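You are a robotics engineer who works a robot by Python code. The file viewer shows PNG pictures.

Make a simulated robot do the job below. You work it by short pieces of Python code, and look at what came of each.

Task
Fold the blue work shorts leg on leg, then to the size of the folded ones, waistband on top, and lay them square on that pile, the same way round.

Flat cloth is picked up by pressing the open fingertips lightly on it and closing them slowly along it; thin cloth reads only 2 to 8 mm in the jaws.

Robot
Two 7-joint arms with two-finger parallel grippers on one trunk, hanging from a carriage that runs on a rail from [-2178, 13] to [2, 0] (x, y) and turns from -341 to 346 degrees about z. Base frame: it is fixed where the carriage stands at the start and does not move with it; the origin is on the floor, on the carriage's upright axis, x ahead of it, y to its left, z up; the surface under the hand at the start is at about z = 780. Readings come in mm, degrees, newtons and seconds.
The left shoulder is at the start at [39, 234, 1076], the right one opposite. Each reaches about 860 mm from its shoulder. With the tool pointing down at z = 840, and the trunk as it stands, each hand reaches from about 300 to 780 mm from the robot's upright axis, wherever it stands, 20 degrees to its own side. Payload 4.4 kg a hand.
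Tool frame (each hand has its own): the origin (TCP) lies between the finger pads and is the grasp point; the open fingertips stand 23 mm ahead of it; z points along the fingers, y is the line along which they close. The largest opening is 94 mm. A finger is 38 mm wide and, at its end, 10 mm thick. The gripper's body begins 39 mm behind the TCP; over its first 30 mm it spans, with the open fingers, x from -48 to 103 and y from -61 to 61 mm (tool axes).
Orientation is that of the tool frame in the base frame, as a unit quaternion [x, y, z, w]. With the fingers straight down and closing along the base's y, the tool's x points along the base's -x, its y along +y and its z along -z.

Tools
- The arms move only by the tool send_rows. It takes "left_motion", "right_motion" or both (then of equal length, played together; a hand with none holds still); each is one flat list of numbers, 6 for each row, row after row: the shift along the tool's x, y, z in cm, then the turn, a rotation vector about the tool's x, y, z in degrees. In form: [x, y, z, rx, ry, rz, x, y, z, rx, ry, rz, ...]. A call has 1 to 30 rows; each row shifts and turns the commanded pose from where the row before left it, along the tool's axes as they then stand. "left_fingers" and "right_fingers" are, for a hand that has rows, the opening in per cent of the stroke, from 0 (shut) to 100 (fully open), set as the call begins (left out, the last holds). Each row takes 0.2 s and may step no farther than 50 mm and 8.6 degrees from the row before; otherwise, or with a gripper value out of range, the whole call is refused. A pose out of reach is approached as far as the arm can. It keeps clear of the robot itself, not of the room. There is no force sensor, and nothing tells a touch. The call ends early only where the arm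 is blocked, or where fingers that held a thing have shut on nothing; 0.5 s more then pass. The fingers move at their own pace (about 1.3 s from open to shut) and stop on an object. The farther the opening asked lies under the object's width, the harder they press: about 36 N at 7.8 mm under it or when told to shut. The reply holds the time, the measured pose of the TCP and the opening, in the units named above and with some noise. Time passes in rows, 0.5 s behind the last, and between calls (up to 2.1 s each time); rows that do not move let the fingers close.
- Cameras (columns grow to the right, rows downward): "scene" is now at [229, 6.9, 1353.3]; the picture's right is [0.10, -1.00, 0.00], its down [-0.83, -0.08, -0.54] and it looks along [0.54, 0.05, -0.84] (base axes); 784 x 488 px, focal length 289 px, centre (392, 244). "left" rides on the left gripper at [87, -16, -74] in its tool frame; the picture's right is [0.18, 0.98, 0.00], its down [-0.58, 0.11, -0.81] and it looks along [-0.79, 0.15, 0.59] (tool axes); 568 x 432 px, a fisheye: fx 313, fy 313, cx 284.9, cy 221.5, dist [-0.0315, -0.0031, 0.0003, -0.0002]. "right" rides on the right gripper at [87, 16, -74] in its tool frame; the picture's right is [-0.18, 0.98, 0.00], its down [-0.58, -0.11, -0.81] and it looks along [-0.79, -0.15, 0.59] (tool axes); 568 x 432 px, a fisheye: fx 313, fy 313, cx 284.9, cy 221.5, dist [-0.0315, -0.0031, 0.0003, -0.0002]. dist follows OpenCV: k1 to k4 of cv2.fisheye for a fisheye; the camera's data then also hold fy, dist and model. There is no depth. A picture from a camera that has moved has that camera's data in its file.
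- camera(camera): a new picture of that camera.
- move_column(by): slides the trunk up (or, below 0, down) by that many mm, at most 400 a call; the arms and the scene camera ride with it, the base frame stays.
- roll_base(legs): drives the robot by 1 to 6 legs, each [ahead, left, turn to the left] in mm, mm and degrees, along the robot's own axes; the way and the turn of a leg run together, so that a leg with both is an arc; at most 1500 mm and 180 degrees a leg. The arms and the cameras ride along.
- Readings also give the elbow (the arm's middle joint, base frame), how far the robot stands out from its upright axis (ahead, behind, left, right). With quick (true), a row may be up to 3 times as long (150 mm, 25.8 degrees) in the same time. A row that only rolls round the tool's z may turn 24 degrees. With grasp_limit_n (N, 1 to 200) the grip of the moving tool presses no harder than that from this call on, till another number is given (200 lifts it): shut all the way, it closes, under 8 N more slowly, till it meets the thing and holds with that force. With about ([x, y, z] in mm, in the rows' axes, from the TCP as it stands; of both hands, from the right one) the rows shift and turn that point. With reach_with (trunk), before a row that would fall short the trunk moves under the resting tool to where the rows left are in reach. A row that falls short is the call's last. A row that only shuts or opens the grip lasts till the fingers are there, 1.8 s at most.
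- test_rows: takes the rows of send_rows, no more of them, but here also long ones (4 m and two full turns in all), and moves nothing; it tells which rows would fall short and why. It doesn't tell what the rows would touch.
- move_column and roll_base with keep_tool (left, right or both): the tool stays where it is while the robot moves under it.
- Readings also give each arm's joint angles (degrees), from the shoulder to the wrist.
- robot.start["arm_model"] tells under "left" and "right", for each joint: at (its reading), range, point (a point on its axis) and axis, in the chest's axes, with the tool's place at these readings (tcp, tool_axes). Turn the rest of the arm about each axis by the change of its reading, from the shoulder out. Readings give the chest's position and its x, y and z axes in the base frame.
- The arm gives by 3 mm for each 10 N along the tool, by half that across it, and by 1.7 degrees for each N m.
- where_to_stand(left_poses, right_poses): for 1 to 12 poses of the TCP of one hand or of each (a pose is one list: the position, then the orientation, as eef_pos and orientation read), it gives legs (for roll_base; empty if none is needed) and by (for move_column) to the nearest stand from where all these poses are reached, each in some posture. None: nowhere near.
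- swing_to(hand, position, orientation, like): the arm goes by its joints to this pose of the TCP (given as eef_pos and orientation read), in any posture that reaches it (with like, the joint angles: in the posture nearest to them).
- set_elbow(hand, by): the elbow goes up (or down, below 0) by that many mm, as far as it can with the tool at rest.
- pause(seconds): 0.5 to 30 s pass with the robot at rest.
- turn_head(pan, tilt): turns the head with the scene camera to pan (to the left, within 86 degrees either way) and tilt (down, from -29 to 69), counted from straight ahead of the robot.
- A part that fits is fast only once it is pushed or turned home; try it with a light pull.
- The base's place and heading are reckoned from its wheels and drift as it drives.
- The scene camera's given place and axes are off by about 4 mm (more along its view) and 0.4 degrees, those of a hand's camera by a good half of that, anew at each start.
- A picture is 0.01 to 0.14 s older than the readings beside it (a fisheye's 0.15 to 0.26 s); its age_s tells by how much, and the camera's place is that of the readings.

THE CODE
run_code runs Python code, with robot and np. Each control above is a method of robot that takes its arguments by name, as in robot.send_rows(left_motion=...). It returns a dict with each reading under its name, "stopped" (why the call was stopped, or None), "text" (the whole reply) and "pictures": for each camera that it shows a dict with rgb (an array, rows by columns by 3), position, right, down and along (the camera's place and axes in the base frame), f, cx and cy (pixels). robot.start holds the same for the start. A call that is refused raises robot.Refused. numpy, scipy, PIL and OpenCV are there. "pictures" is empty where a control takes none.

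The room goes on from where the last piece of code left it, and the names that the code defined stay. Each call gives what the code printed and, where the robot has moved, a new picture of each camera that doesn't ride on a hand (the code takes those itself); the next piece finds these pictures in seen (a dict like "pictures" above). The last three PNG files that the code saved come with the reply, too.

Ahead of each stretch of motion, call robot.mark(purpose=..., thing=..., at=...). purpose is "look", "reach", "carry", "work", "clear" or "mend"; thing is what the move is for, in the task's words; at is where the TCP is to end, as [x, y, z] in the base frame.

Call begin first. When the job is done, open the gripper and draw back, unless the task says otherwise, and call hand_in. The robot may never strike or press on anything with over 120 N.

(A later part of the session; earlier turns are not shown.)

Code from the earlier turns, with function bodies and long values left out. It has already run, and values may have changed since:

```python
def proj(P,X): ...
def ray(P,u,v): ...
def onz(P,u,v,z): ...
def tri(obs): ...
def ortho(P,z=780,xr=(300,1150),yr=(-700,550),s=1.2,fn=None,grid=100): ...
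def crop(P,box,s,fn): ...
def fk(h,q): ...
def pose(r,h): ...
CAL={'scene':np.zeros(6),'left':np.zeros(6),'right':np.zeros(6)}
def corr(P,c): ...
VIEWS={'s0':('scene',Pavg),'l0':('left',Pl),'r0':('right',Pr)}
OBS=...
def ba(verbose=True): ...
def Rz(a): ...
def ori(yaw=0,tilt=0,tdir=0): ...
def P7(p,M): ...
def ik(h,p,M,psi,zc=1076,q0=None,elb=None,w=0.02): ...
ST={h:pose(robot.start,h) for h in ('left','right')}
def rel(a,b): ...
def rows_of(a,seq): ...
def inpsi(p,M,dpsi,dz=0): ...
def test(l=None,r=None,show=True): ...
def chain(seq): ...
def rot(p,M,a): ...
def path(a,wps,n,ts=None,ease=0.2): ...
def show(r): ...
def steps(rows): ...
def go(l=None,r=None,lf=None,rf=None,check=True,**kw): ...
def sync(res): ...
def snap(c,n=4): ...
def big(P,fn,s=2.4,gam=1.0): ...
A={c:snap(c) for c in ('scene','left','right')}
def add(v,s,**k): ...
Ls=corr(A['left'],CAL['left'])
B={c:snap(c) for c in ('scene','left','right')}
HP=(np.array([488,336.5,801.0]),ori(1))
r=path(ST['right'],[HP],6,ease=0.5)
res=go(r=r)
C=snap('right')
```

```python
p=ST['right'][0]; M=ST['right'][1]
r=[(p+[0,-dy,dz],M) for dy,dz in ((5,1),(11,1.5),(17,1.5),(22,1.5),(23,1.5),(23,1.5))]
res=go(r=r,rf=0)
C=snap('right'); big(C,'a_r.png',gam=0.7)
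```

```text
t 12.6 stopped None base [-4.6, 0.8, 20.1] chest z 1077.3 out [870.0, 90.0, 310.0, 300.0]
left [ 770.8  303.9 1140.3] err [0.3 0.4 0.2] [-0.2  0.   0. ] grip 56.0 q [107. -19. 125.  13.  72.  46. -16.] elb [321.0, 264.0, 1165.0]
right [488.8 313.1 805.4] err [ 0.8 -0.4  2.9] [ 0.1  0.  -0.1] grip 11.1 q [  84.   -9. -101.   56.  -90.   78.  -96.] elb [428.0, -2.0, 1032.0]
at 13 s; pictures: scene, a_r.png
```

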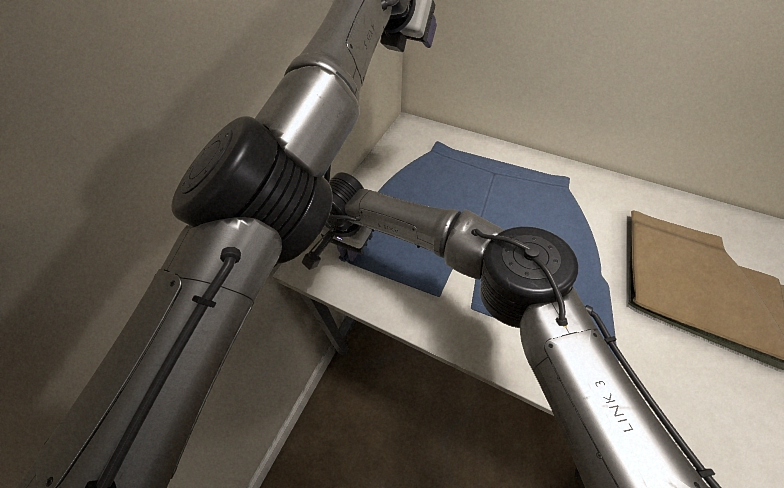

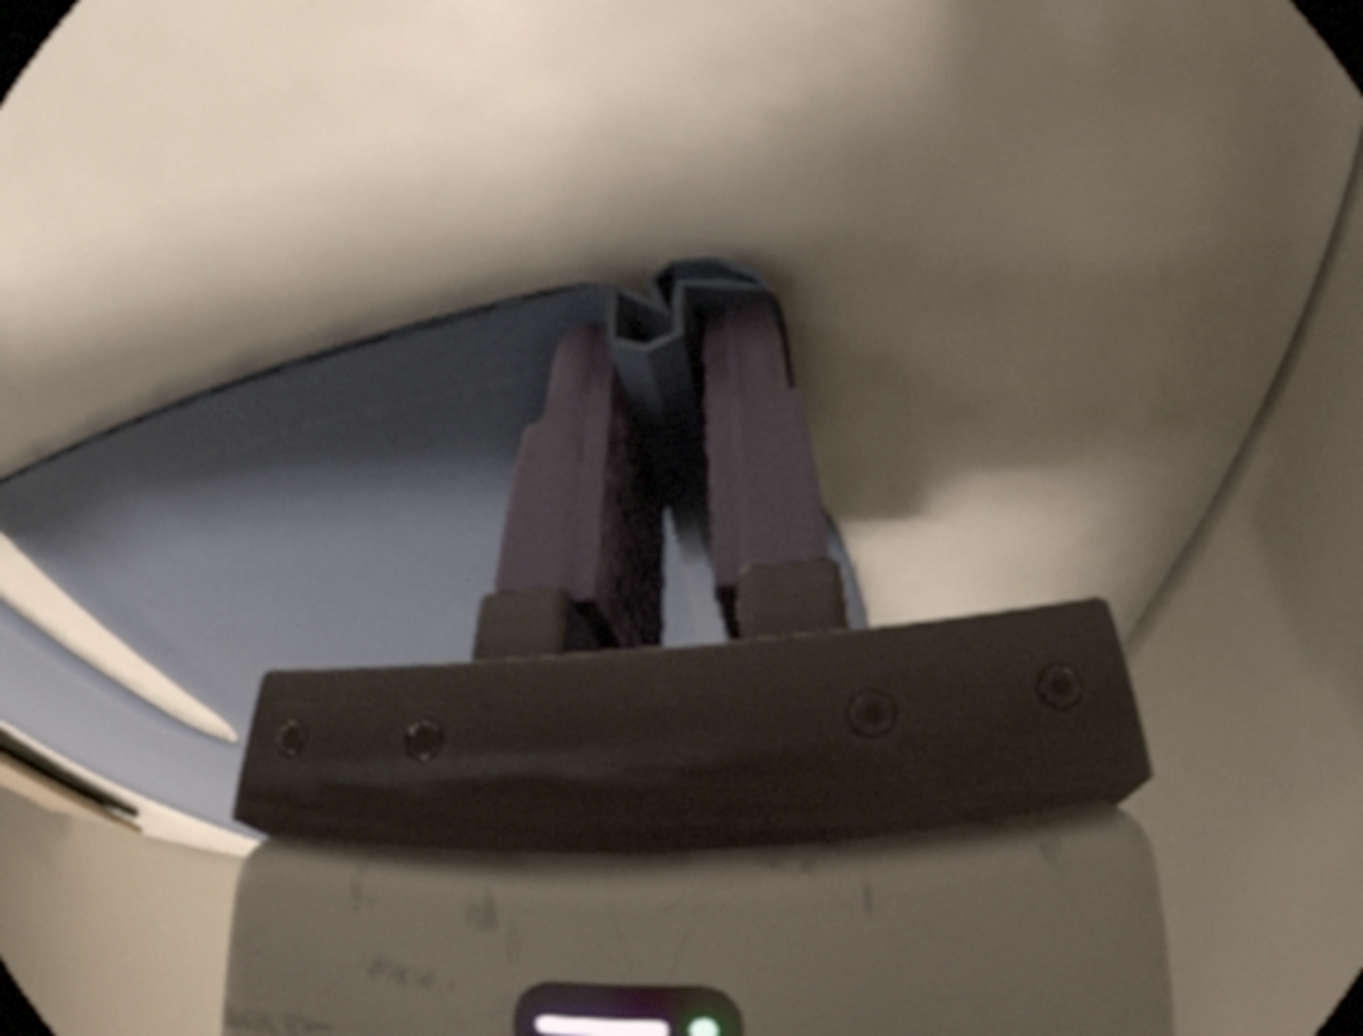

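```python
robot.mark(purpose='work',thing='left leg of the blue work shorts, folded toward the right leg',at=[580,110,852])
HI=((580,110,852),ori(8,52,62))
r=path(ST['right'],[((492,300,832),ori(1,5,75)),((512,255,862),ori(3,18,70)),((548,180,868),ori(6,36,65)),HI],14,ease=0.25)
print(steps(rows_of(ST['right'],r)))
Lp=ST['left']
t=test([Lp]*14+[inpsi(*Lp,-a) for a in (15,30,45,48)]+[inpsi((872,260,809),ori(-190,20,-10),-45)], r+[inpsi(*HI,-a) for a in (15,30,45,48,45)])
if 'every row' in t:
    res=go(r=r)
    C={c:snap(c) for c in ('scene','left','right')}
    big(C['right'],'a_r.png',gam=0.7);big(C['left'],'a_l.png',gam=0.8);big(C['scene'],'a_s.png',2)
```

```text
(np.float64(22.26953701233206), np.float64(4.876764909728205))
every row is in reach
t 15.8 stopped None base [-4.6, 0.8, 20.1] chest z 1076.9 out [870.0, 90.0, 310.0, 530.0]
left [ 770.2  303.8 1139.9] err [-0.3  0.3 -0.2] [-0.2  0.2  0. ] grip 56.0 q [107. -18. 125.  13.  72.  46. -16.] elb [321.0, 265.0, 1164.0]
right [579.3 109.8 851.7] err [-0.7 -0.2 -0.3] [0.1 0.  0.1] grip 8.2 q [  79.   42.  -96.  107. -136.   35.  -81.] elb [469.0, -320.0, 1015.0]
at 16 s; pictures: scene, a_r.png, a_l.png, a_s.png
```

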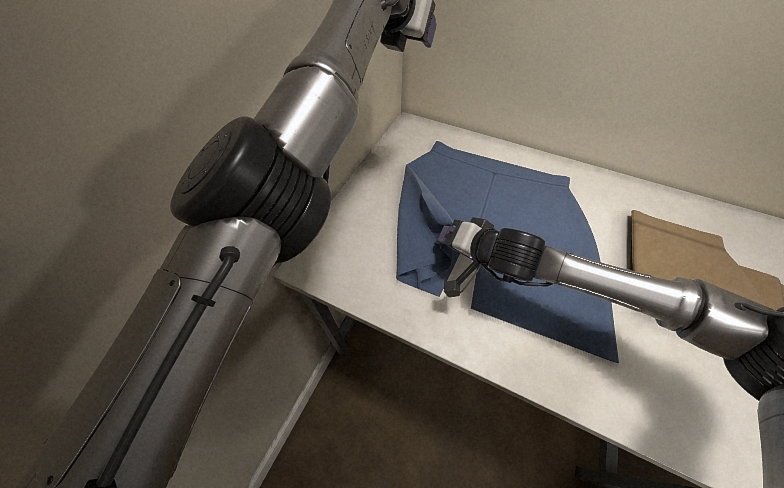

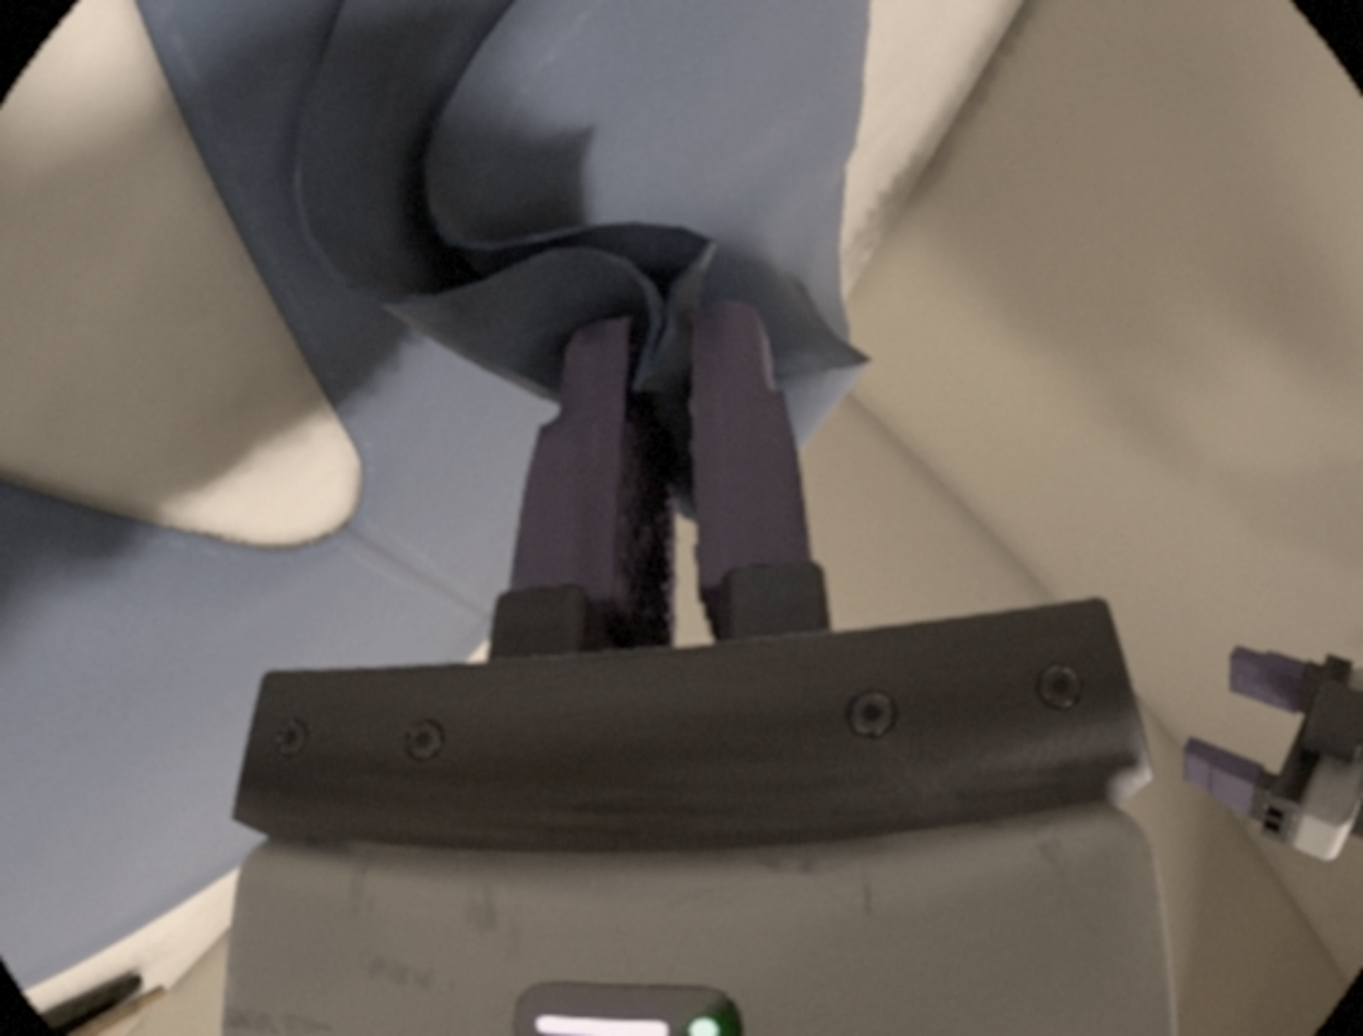

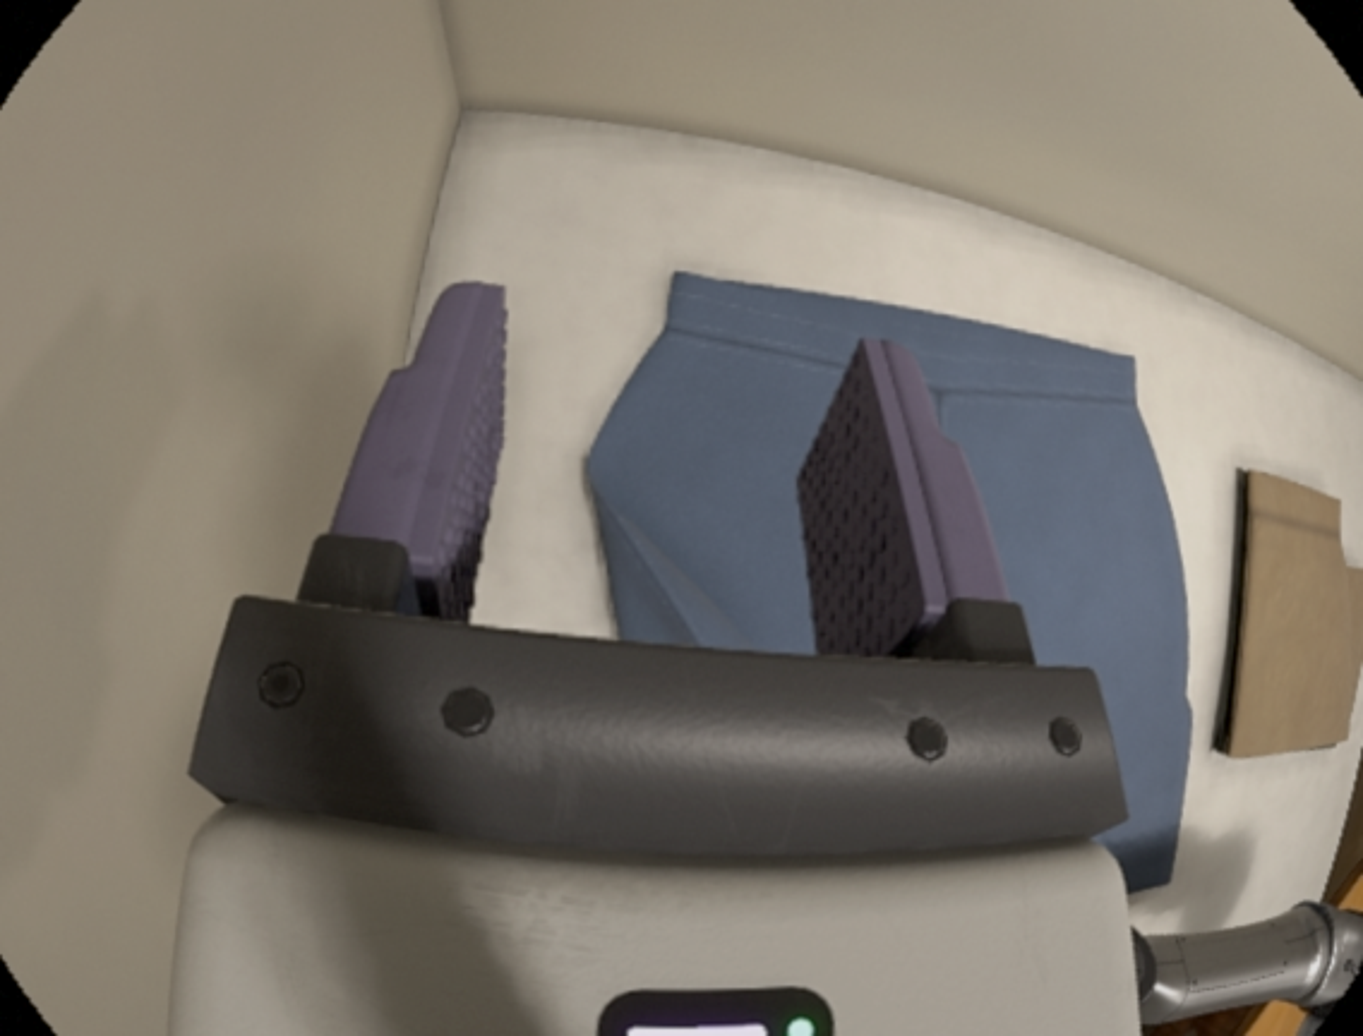

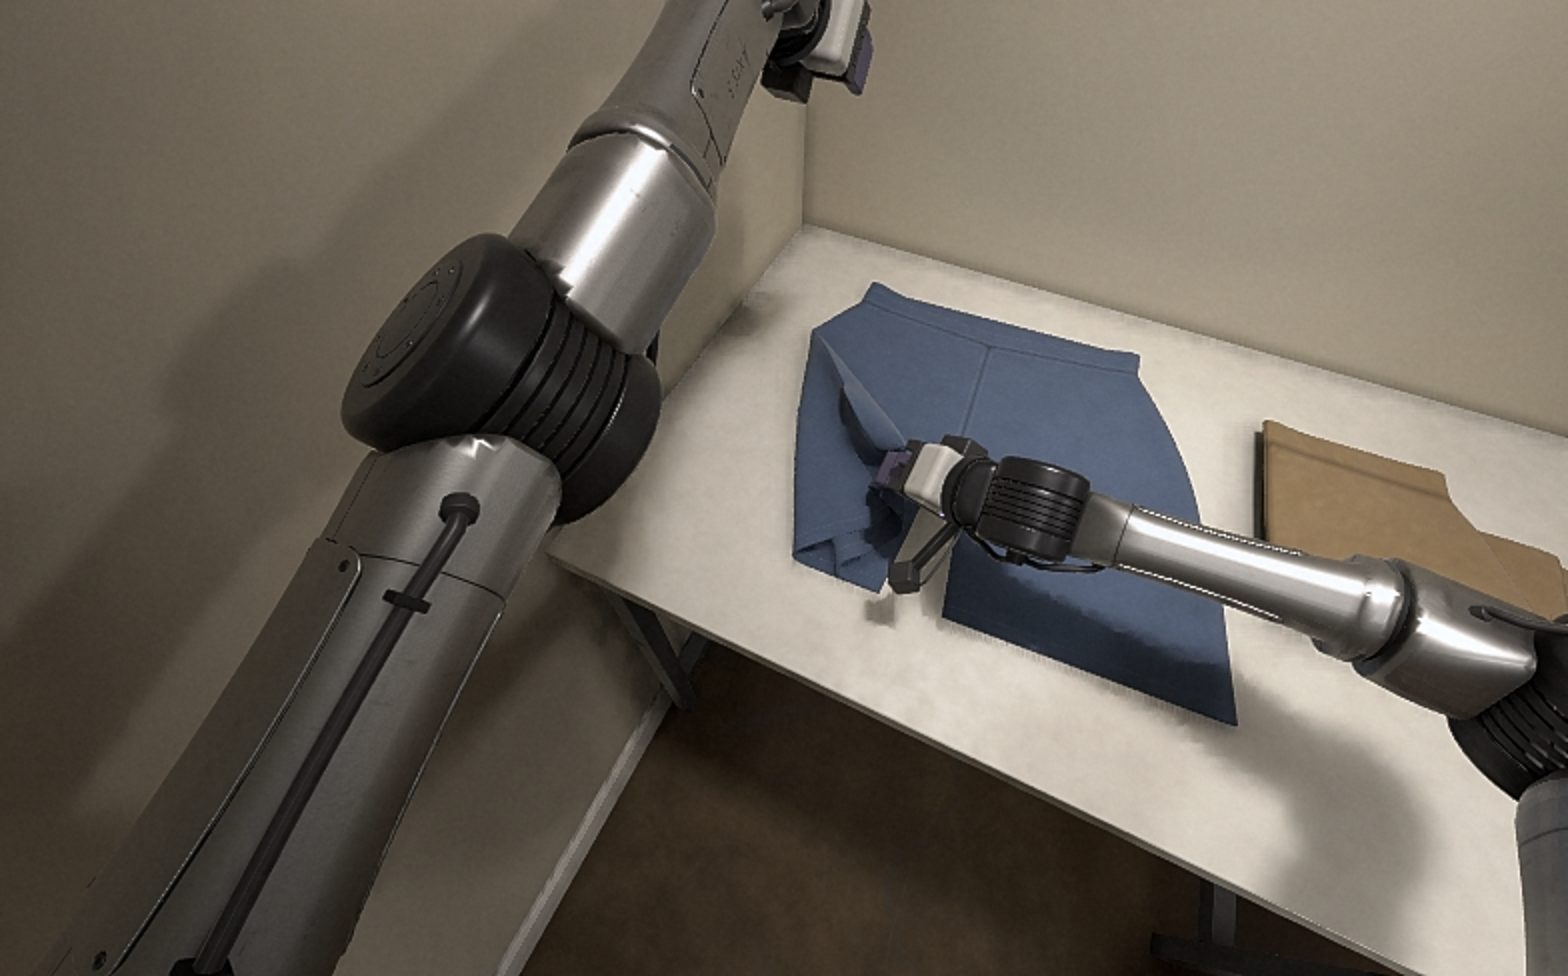

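```python
robot.mark(purpose='reach',thing='left side of the waist of the blue work shorts',at=[880,250,809])
res=robot.roll_base(legs=[[0,0,-47]],keep_tool='both'); show(res); sync(res)
C={c:snap(c) for c in ('scene','left','right')}
big(C['scene'],'a_s.png',2)
ortho(corr(C['left'],CAL['left']),z=783,xr=(700,1080),yr=(-200,450),s=2.2,fn='o_l.png',grid=50)
```

```text
t 23.1 stopped None base [-0.1, -1.4, -26.7] chest z 1077.4 out [590.0, 90.0, 670.0, 310.0]
left [ 766.   313.7 1140.1] err [-4.5 10.2  0. ] [-0.2 -0.2  0.6] grip 56.0 q [139.   4. 123.  92. 100.  36. -85.] elb [391.0, 126.0, 1348.0]
right [578.  117.6 851.3] err [-2.   7.6 -0.7] [0.1 0.1 0.6] grip 8.2 q [  78.  -20.  -96.   57.  -83.   31. -146.] elb [298.0, -232.0, 1001.0]
at 23 s; pictures: scene, a_s.png, o_l.png
```

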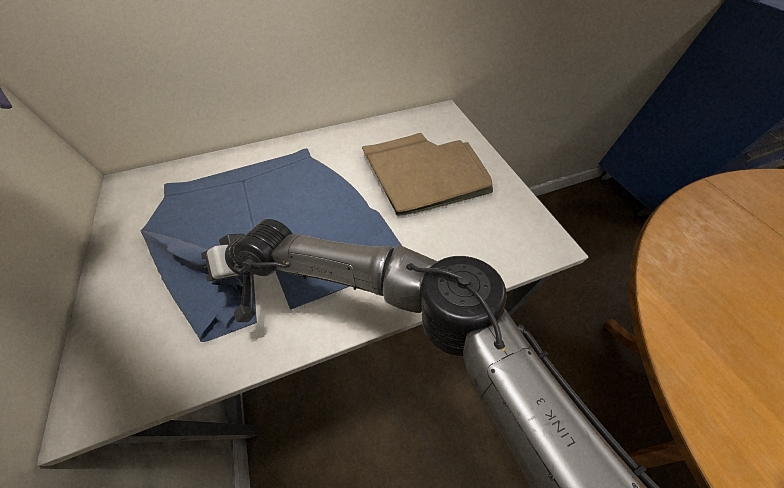

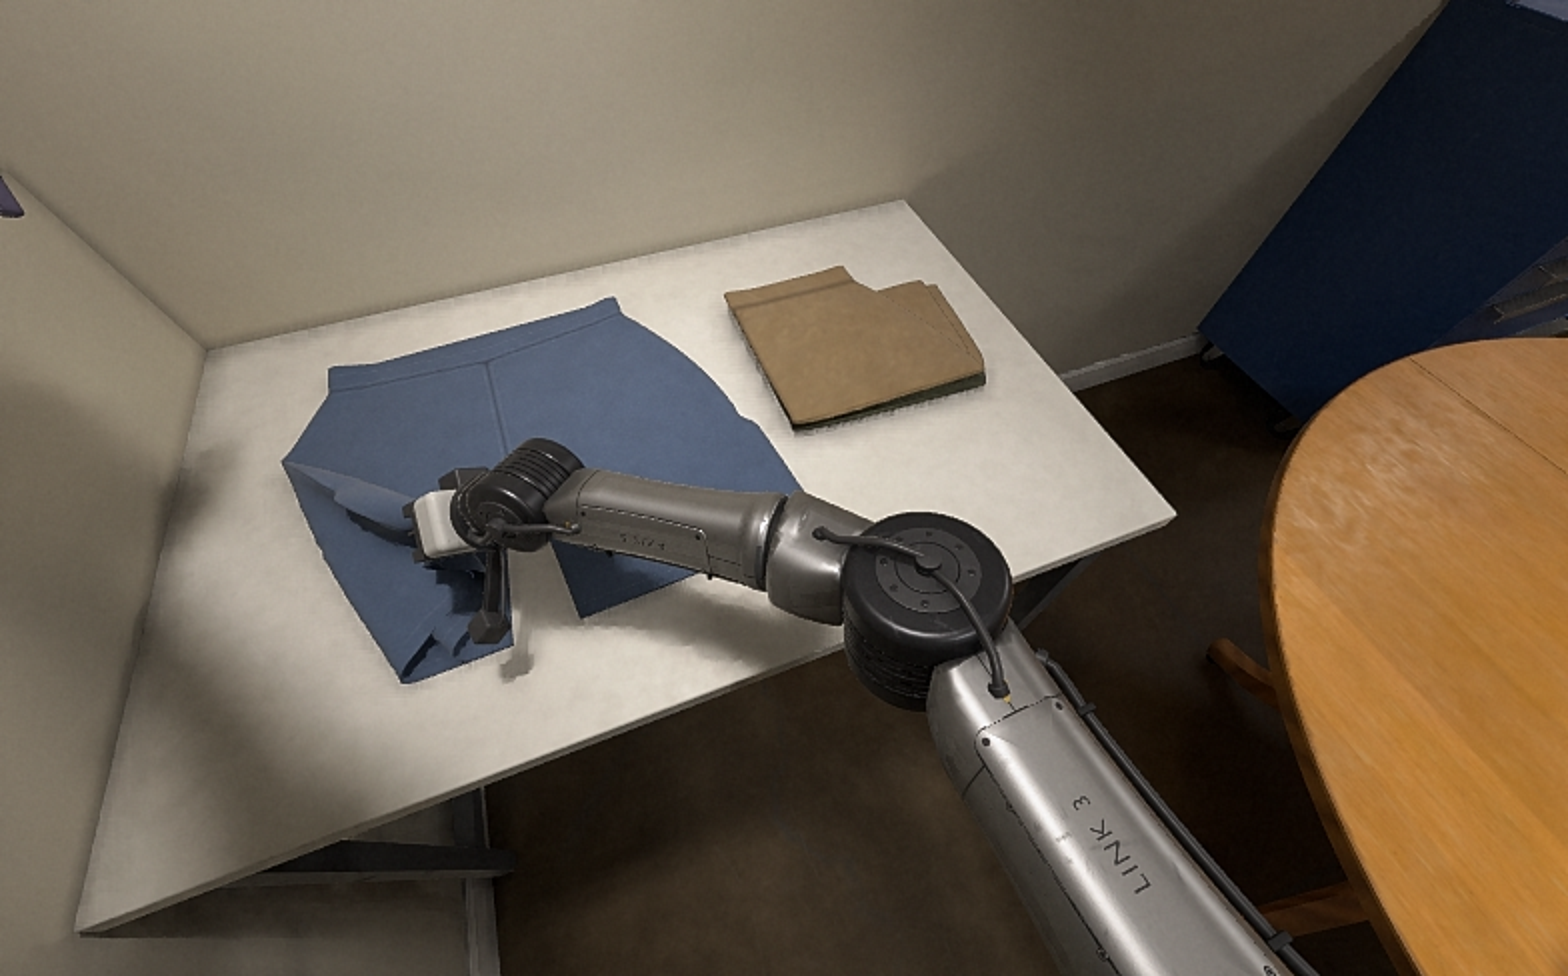

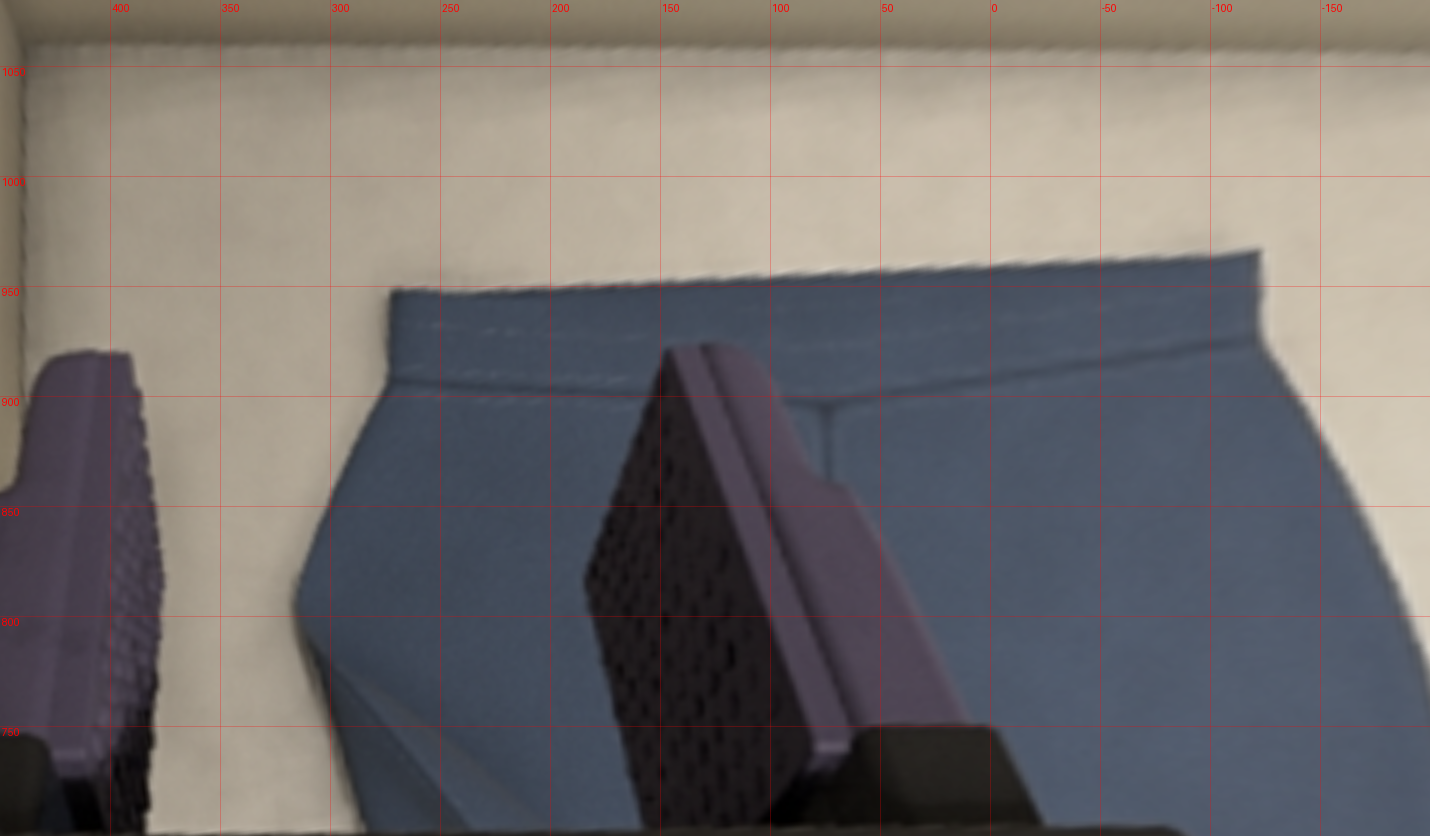

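```python
WP=(np.array([894,246.,808.5]),ori(-180,25,0))
l=path(ST['left'],[((850,270,985),ori(-180,40,0)),((888,248,860),ori(-180,27,0)),WP],15,ease=0.3)
print(steps(rows_of(ST['left'],l)))
res=go(l=l)
C={c:snap(c) for c in ('scene','left')}
big(C['left'],'a_l.png',gam=0.8)
```

```text
(np.float64(31.52154848243083), np.float64(3.501225153421743))
t 26.6 stopped None base [-0.1, -1.4, -26.7] chest z 1077.7 out [750.0, 90.0, 680.0, 310.0]
left [894.3 246.4 810.7] err [0.3 0.4 2.2] [-0.1  0.  -0. ] grip 56.0 q [ 84.  22. 121.  21.  73.  51. -19.] elb [511.0, 192.0, 1028.0]
right [578.6 117.9 851.7] err [0.6 0.3 0.4] [ 0.  -0.1 -0.1] grip 8.2 q [  78.  -20.  -96.   57.  -83.   31. -146.] elb [298.0, -232.0, 1001.0]
at 27 s; pictures: scene, a_l.png
```

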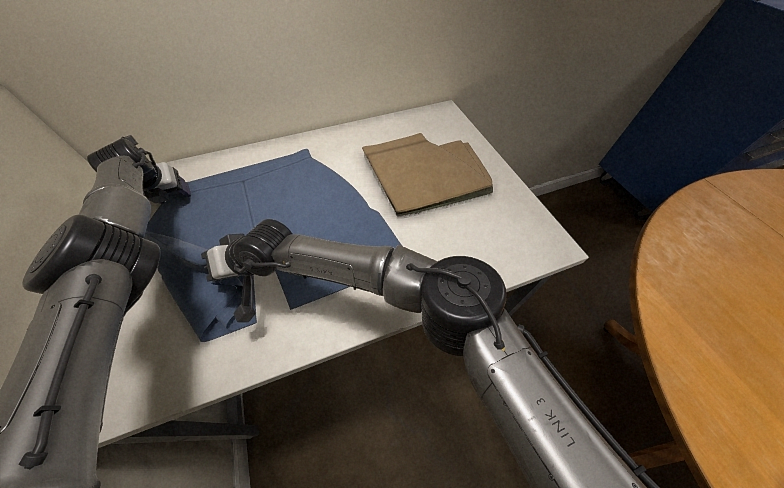

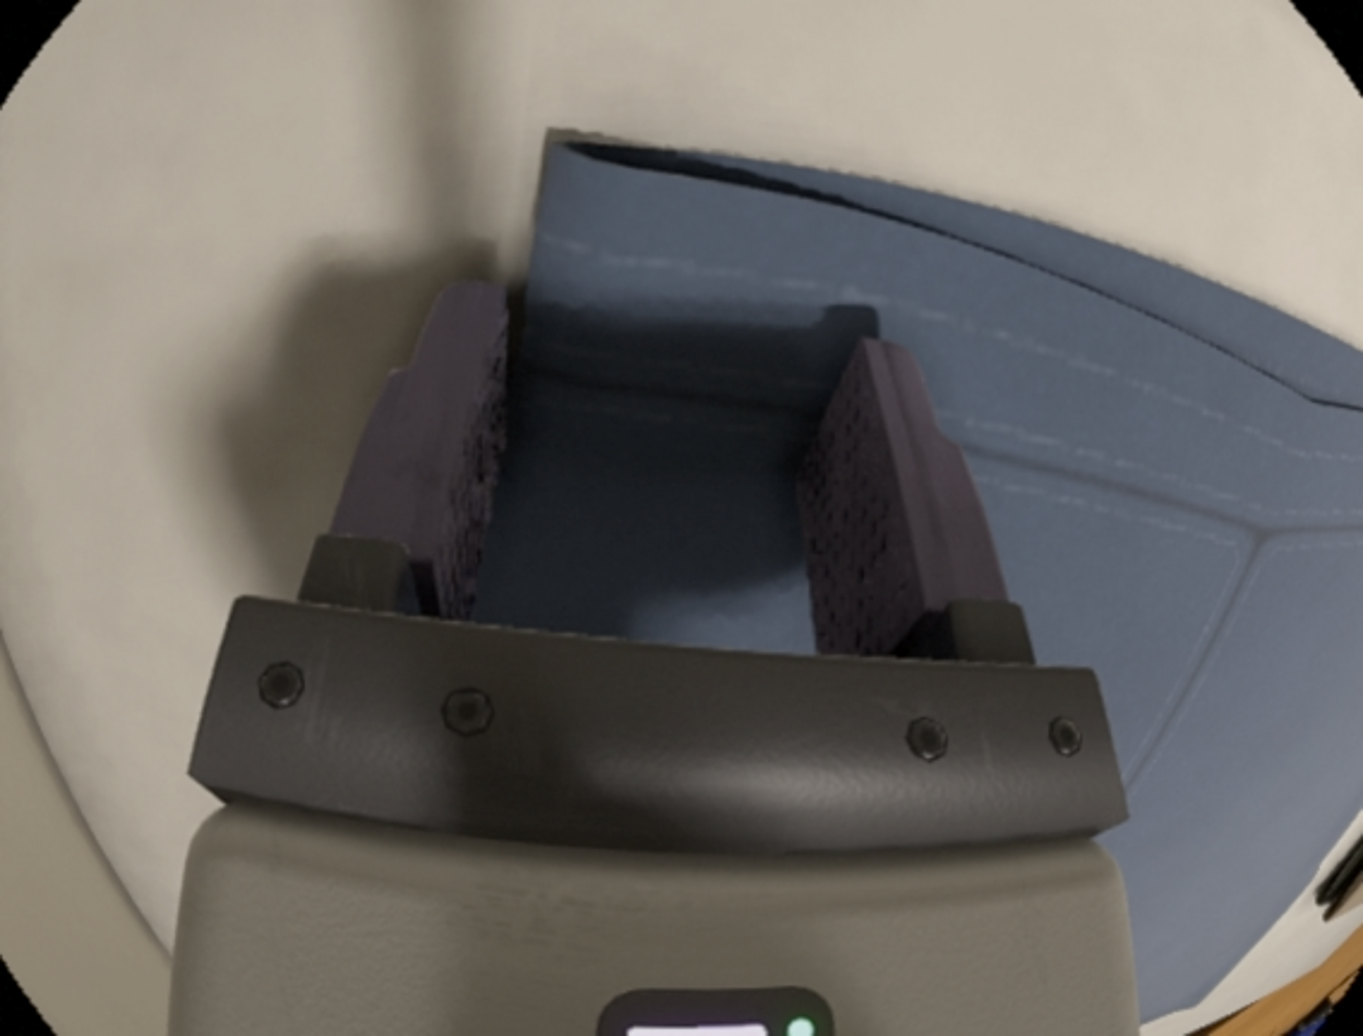

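```python
p=ST['left'][0]; M=ST['left'][1]
l=[(p+[0,-dy,dz],M) for dy,dz in ((5,0),(11,0),(17,0),(22,0),(23,0),(23,0))]
res=go(l=l,lf=0)
C={c:snap(c) for c in ('scene','left')}
big(C['left'],'a_l.png',gam=0.7)
```

```text
t 28.3 stopped None base [-0.1, -1.4, -26.7] chest z 1077.5 out [760.0, 90.0, 660.0, 310.0]
left [894.8 223.5 811.3] err [0.8 0.5 2.8] [-0.1  0.2  0.1] grip 6.9 q [ 85.  20. 120.  23.  73.  51. -17.] elb [511.0, 175.0, 1031.0]
right [578.7 118.  851.7] err [0.7 0.4 0.4] [ 0.  -0.1 -0.1] grip 8.2 q [  78.  -20.  -96.   57.  -83.   31. -146.] elb [298.0, -232.0, 1001.0]
at 28 s; pictures: scene, a_l.png
```

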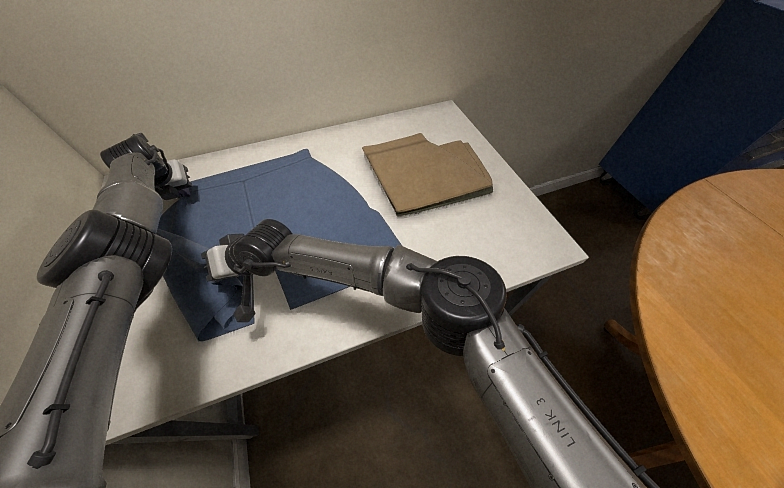

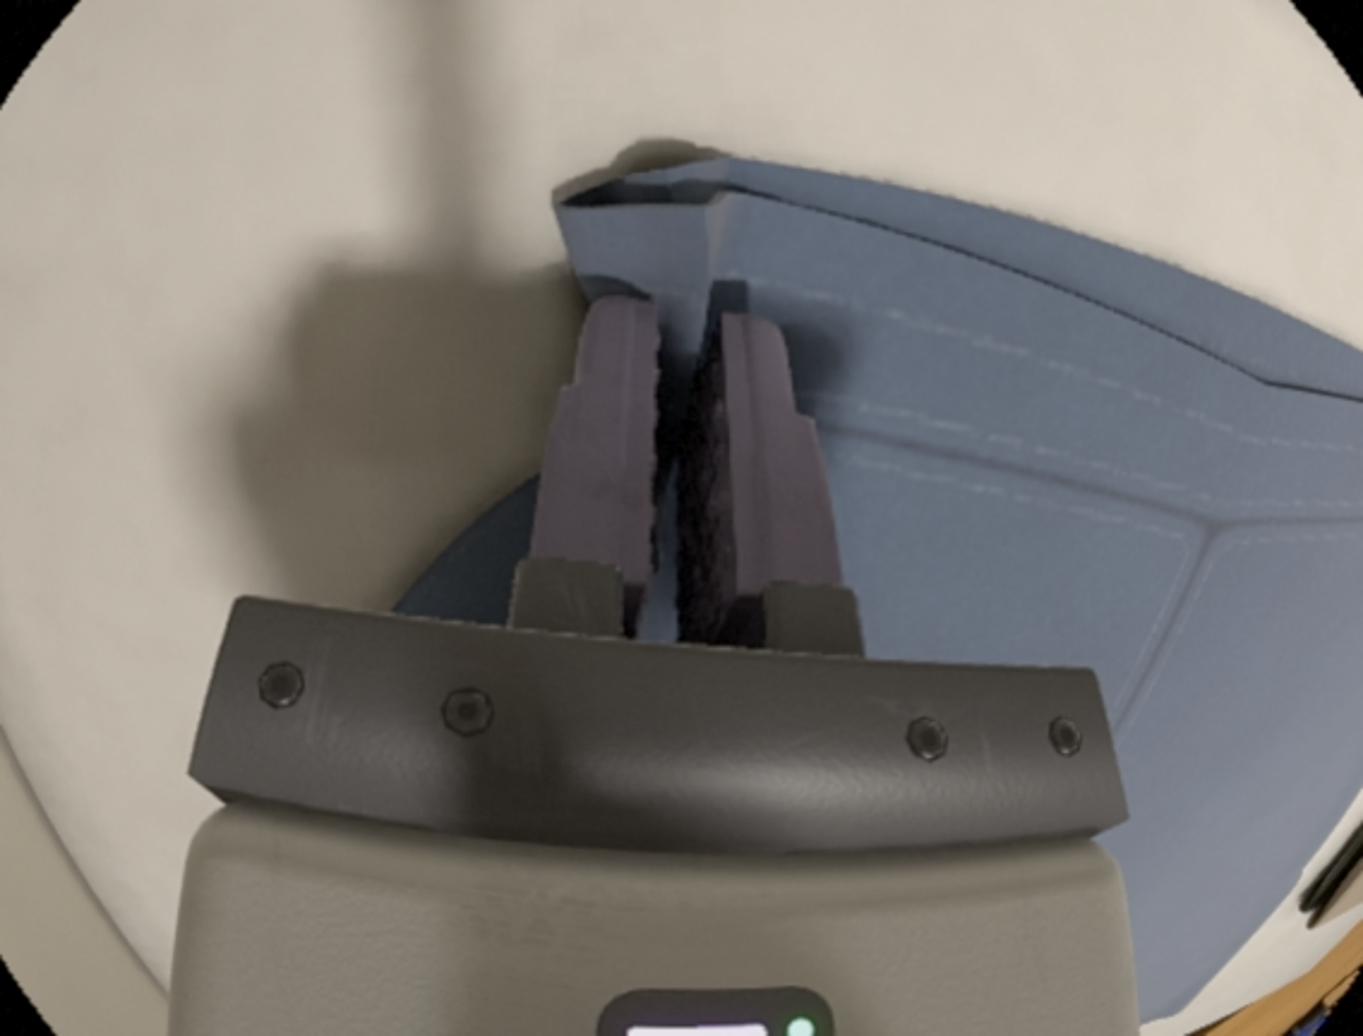

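```python
L1=((890,178,897),ori(-180,26,8)); R1=((535,15,945),ori(4,45,66))
l=path(ST['left'],[((893,212,850),ori(-180,25,3)),L1],8,ease=0.3)
r=path(ST['right'],[((562,78,900),ori(6,49,64)),R1],8,ease=0.3)
dp=-14
for LF,RF in [(((910,-88,822),ori(-175,30,10)),((512,-222,812),ori(3,38,80))),(((910,-88,822),ori(-175,36,25)),((512,-222,812),ori(0,40,75))),(((910,-88,822),ori(-175,28,0)),((512,-222,812),ori(-3,40,70)))]:
    test(l+[inpsi(*LF,dp)],r+[inpsi(*RF,dp)])
print(rot(*L1,dp)[0],rot(*R1,dp)[0],np.linalg.norm(np.subtract(L1[0],R1[0])))
robot.mark(purpose='work',thing='left half of the blue work shorts, folded onto the right leg',at=[910,-88,822])
res=go(l,r)
C={c:snap(c) for c in ('scene','left','right')}
big(C['right'],'a_r.png',gam=0.7);big(C['left'],'a_l.png',gam=0.8);big(C['scene'],'a_s.png',2)
```

```text
left hand would fall short: row 9 (row 9: the arm is stretched; short by 10.0 mm and 2.0 degrees; the last pose is in reach with the trunk moved by -50.0 mm; with reach_with the robot looks for a place from which the rows are in reach)
left hand would fall short: row 9 (row 9: the arm is stretched; short by 17.0 mm and 4.0 degrees; the last pose is in reach with the trunk moved by -100.0 mm; with reach_with the robot looks for a place from which the rows are in reach)
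left hand would fall short: row 9 (row 9: the arm is stretched; short by 4.0 mm and 1.0 degrees; the last pose is in reach with the trunk moved by -50.0 mm; with reach_with the robot looks for a place from which the rows are in reach)
[906.6252938  -42.59784781 897.        ] [ 522.73704199 -114.87377825  945.        ] 393.57083225259464
t 30.3 stopped None base [-0.1, -1.4, -26.7] chest z 1077.5 out [780.0, 90.0, 610.0, 300.0]
left [889.4 178.6 896.4] err [-0.6  0.6 -0.6] [0.1 0.1 0.3] grip 6.6 q [ 95.   8. 116.  38.  70.  52. -18.] elb [503.0, 104.0, 1096.0]
right [534.3  15.5 945. ] err [-0.7  0.5  0. ] [ 0.   0.  -0.1] grip 8.2 q [  91.   -3.  -94.   81.  -80.   42. -130.] elb [287.0, -347.0, 1080.0]
at 31 s; pictures: scene, a_r.png, a_l.png, a_s.png
```

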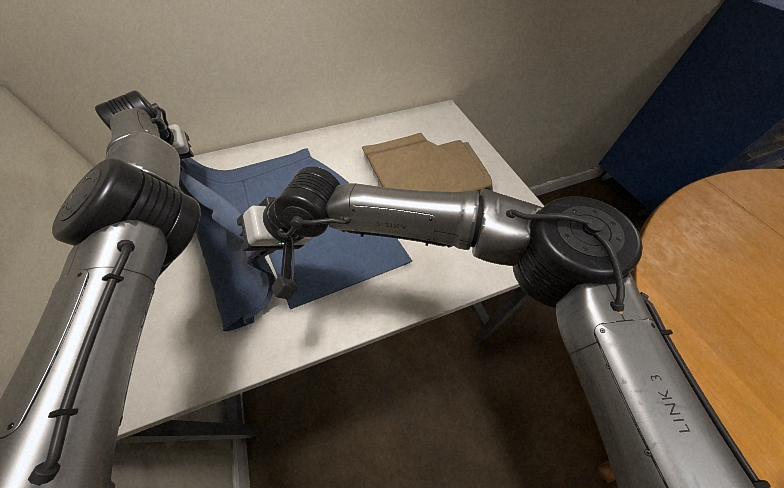

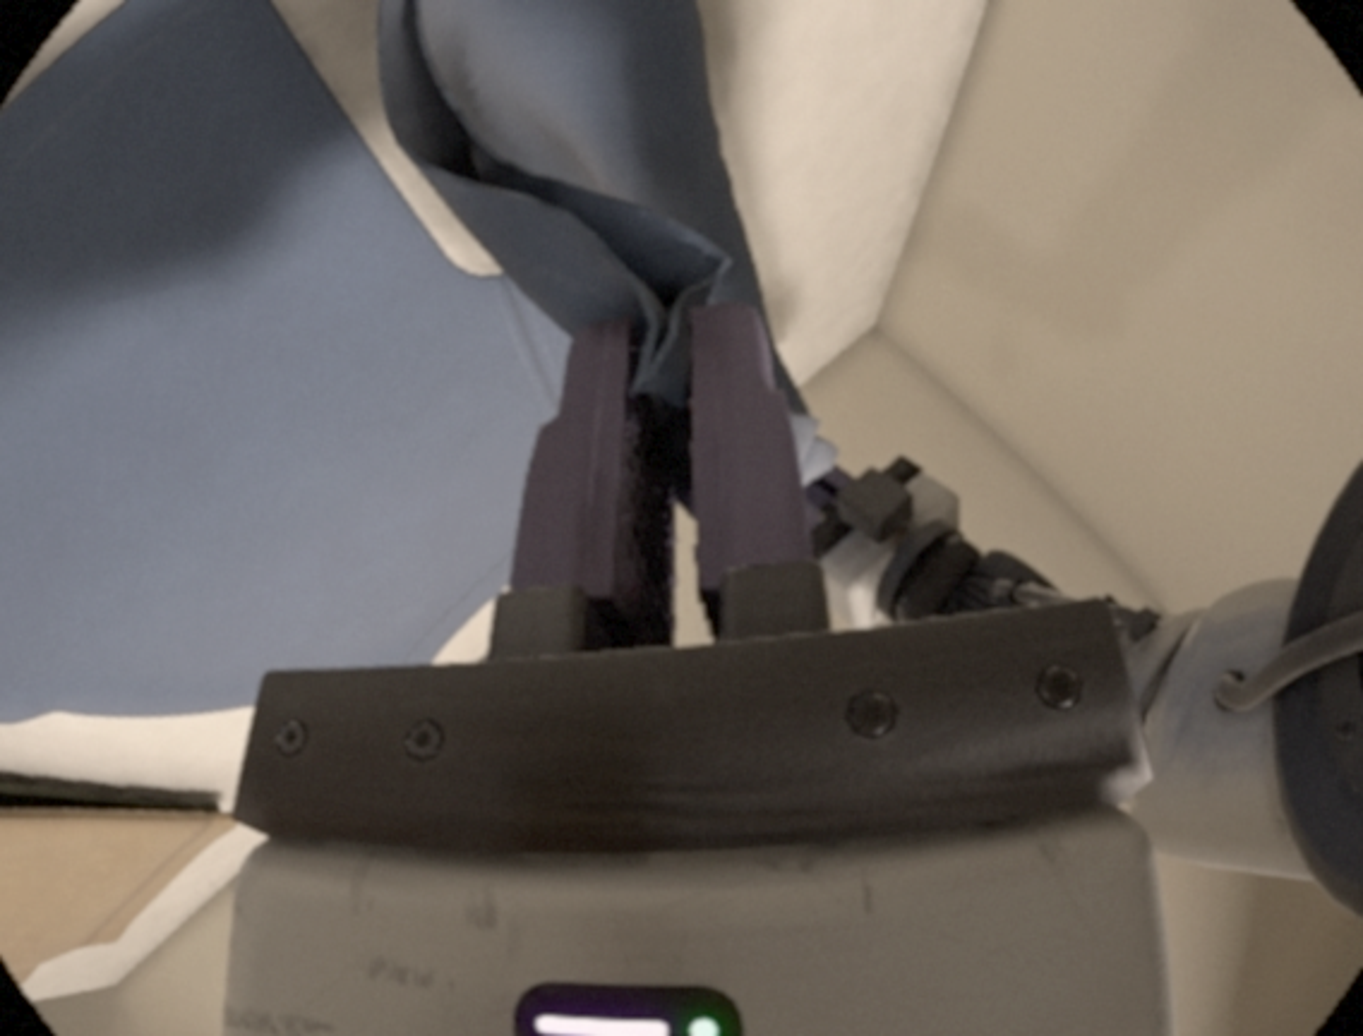

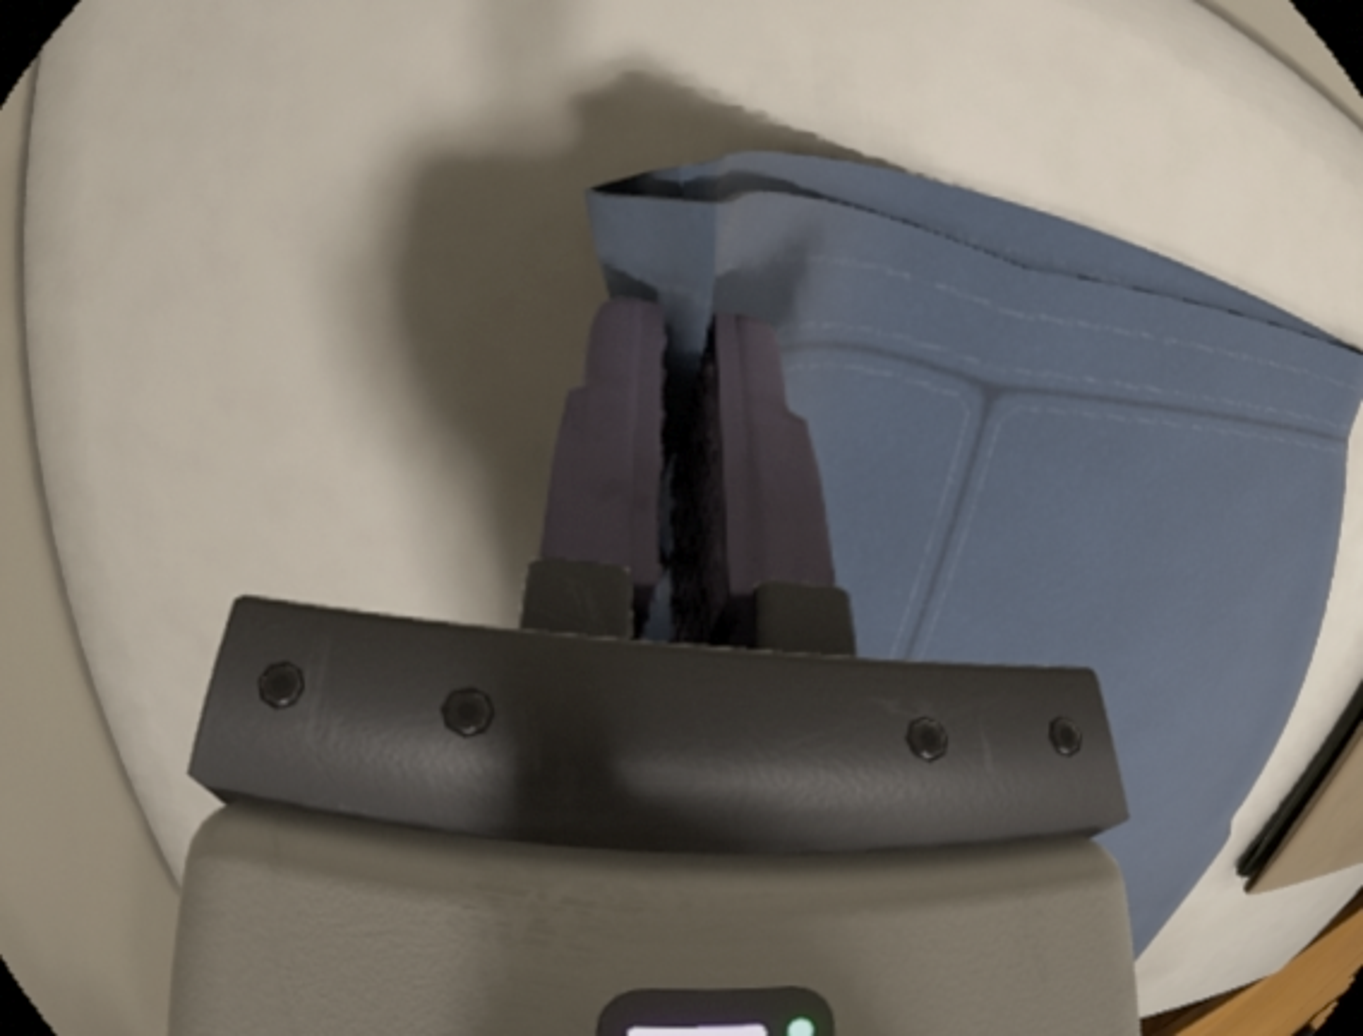

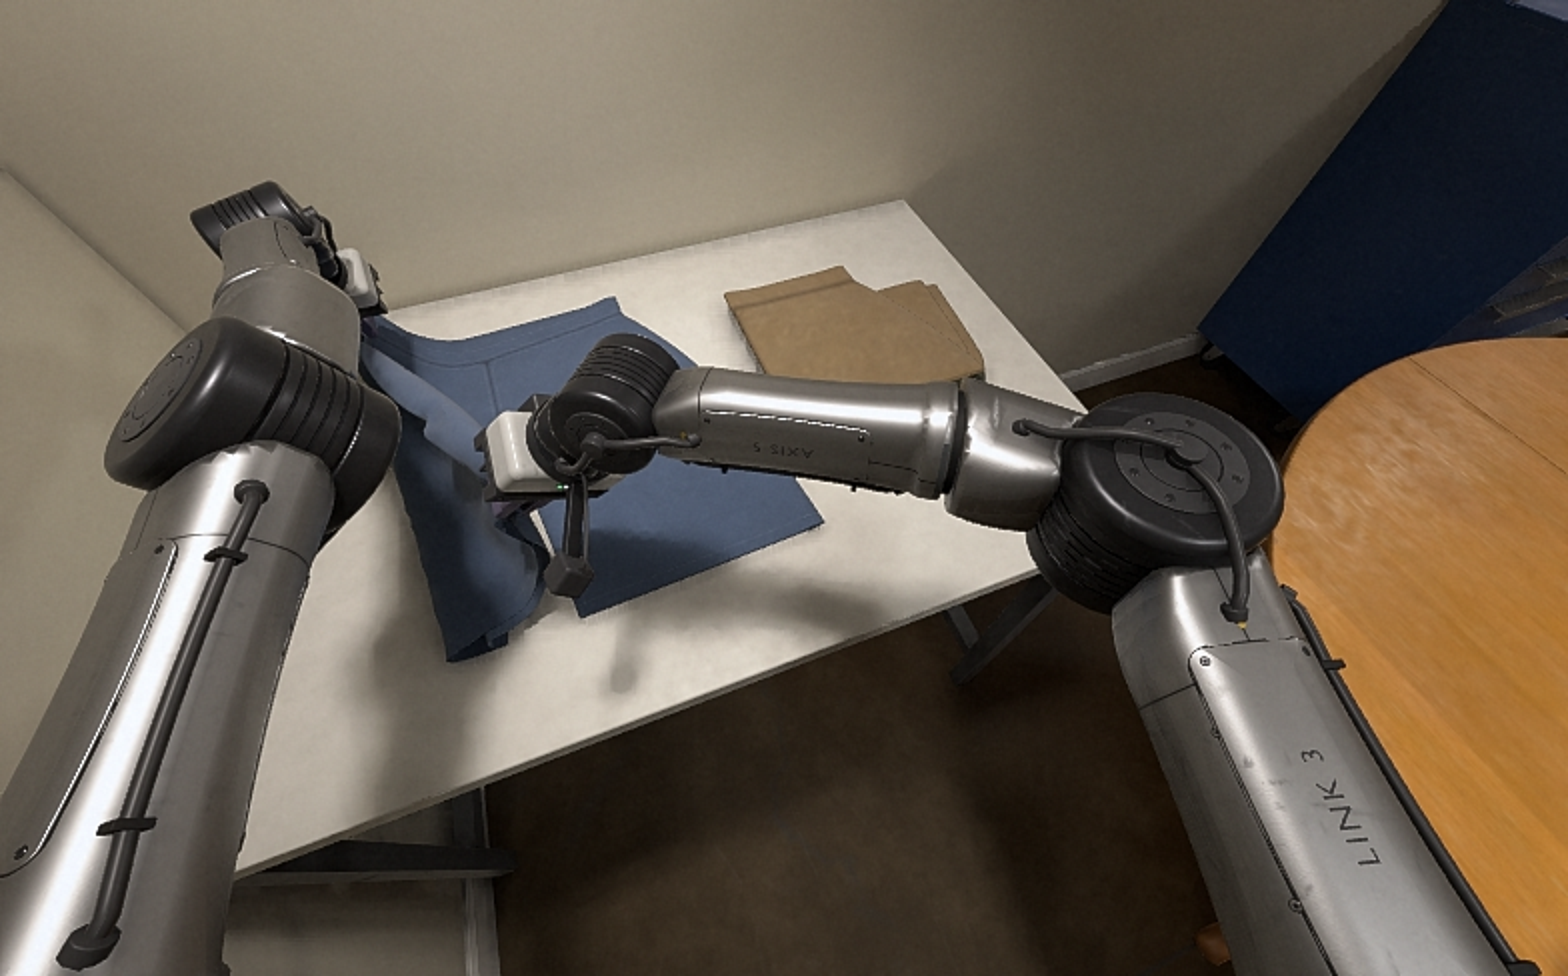

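```python
res=robot.roll_base(legs=[[0,0,-14.5]]); show(res); sync(res)
C={c:snap(c) for c in ('scene','left','right')}
big(C['right'],'a_r.png',gam=0.7);big(C['left'],'a_l.png',gam=0.8);big(C['scene'],'a_s.png',2)
```

```text
t 32.0 stopped None base [-6.4, -2.2, -40.7] chest z 1077.5 out [780.0, 90.0, 610.0, 290.0]
left [906.4 -47.5 896.5] err [  16.4 -225.5   -0.5] [  0.2  -0.  -14.1] grip 6.5 q [ 95.   8. 116.  38.  70.  52. -18.] elb [514.0, -24.0, 1096.0]
right [ 522.1 -118.   944.8] err [ -12.9 -133.    -0.2] [  0.1  -0.  -14.4] grip 8.2 q [  91.   -3.  -94.   81.  -80.   42. -131.] elb [192.0, -407.0, 1079.0]
at 33 s; pictures: scene, a_r.png, a_l.png, a_s.png
```

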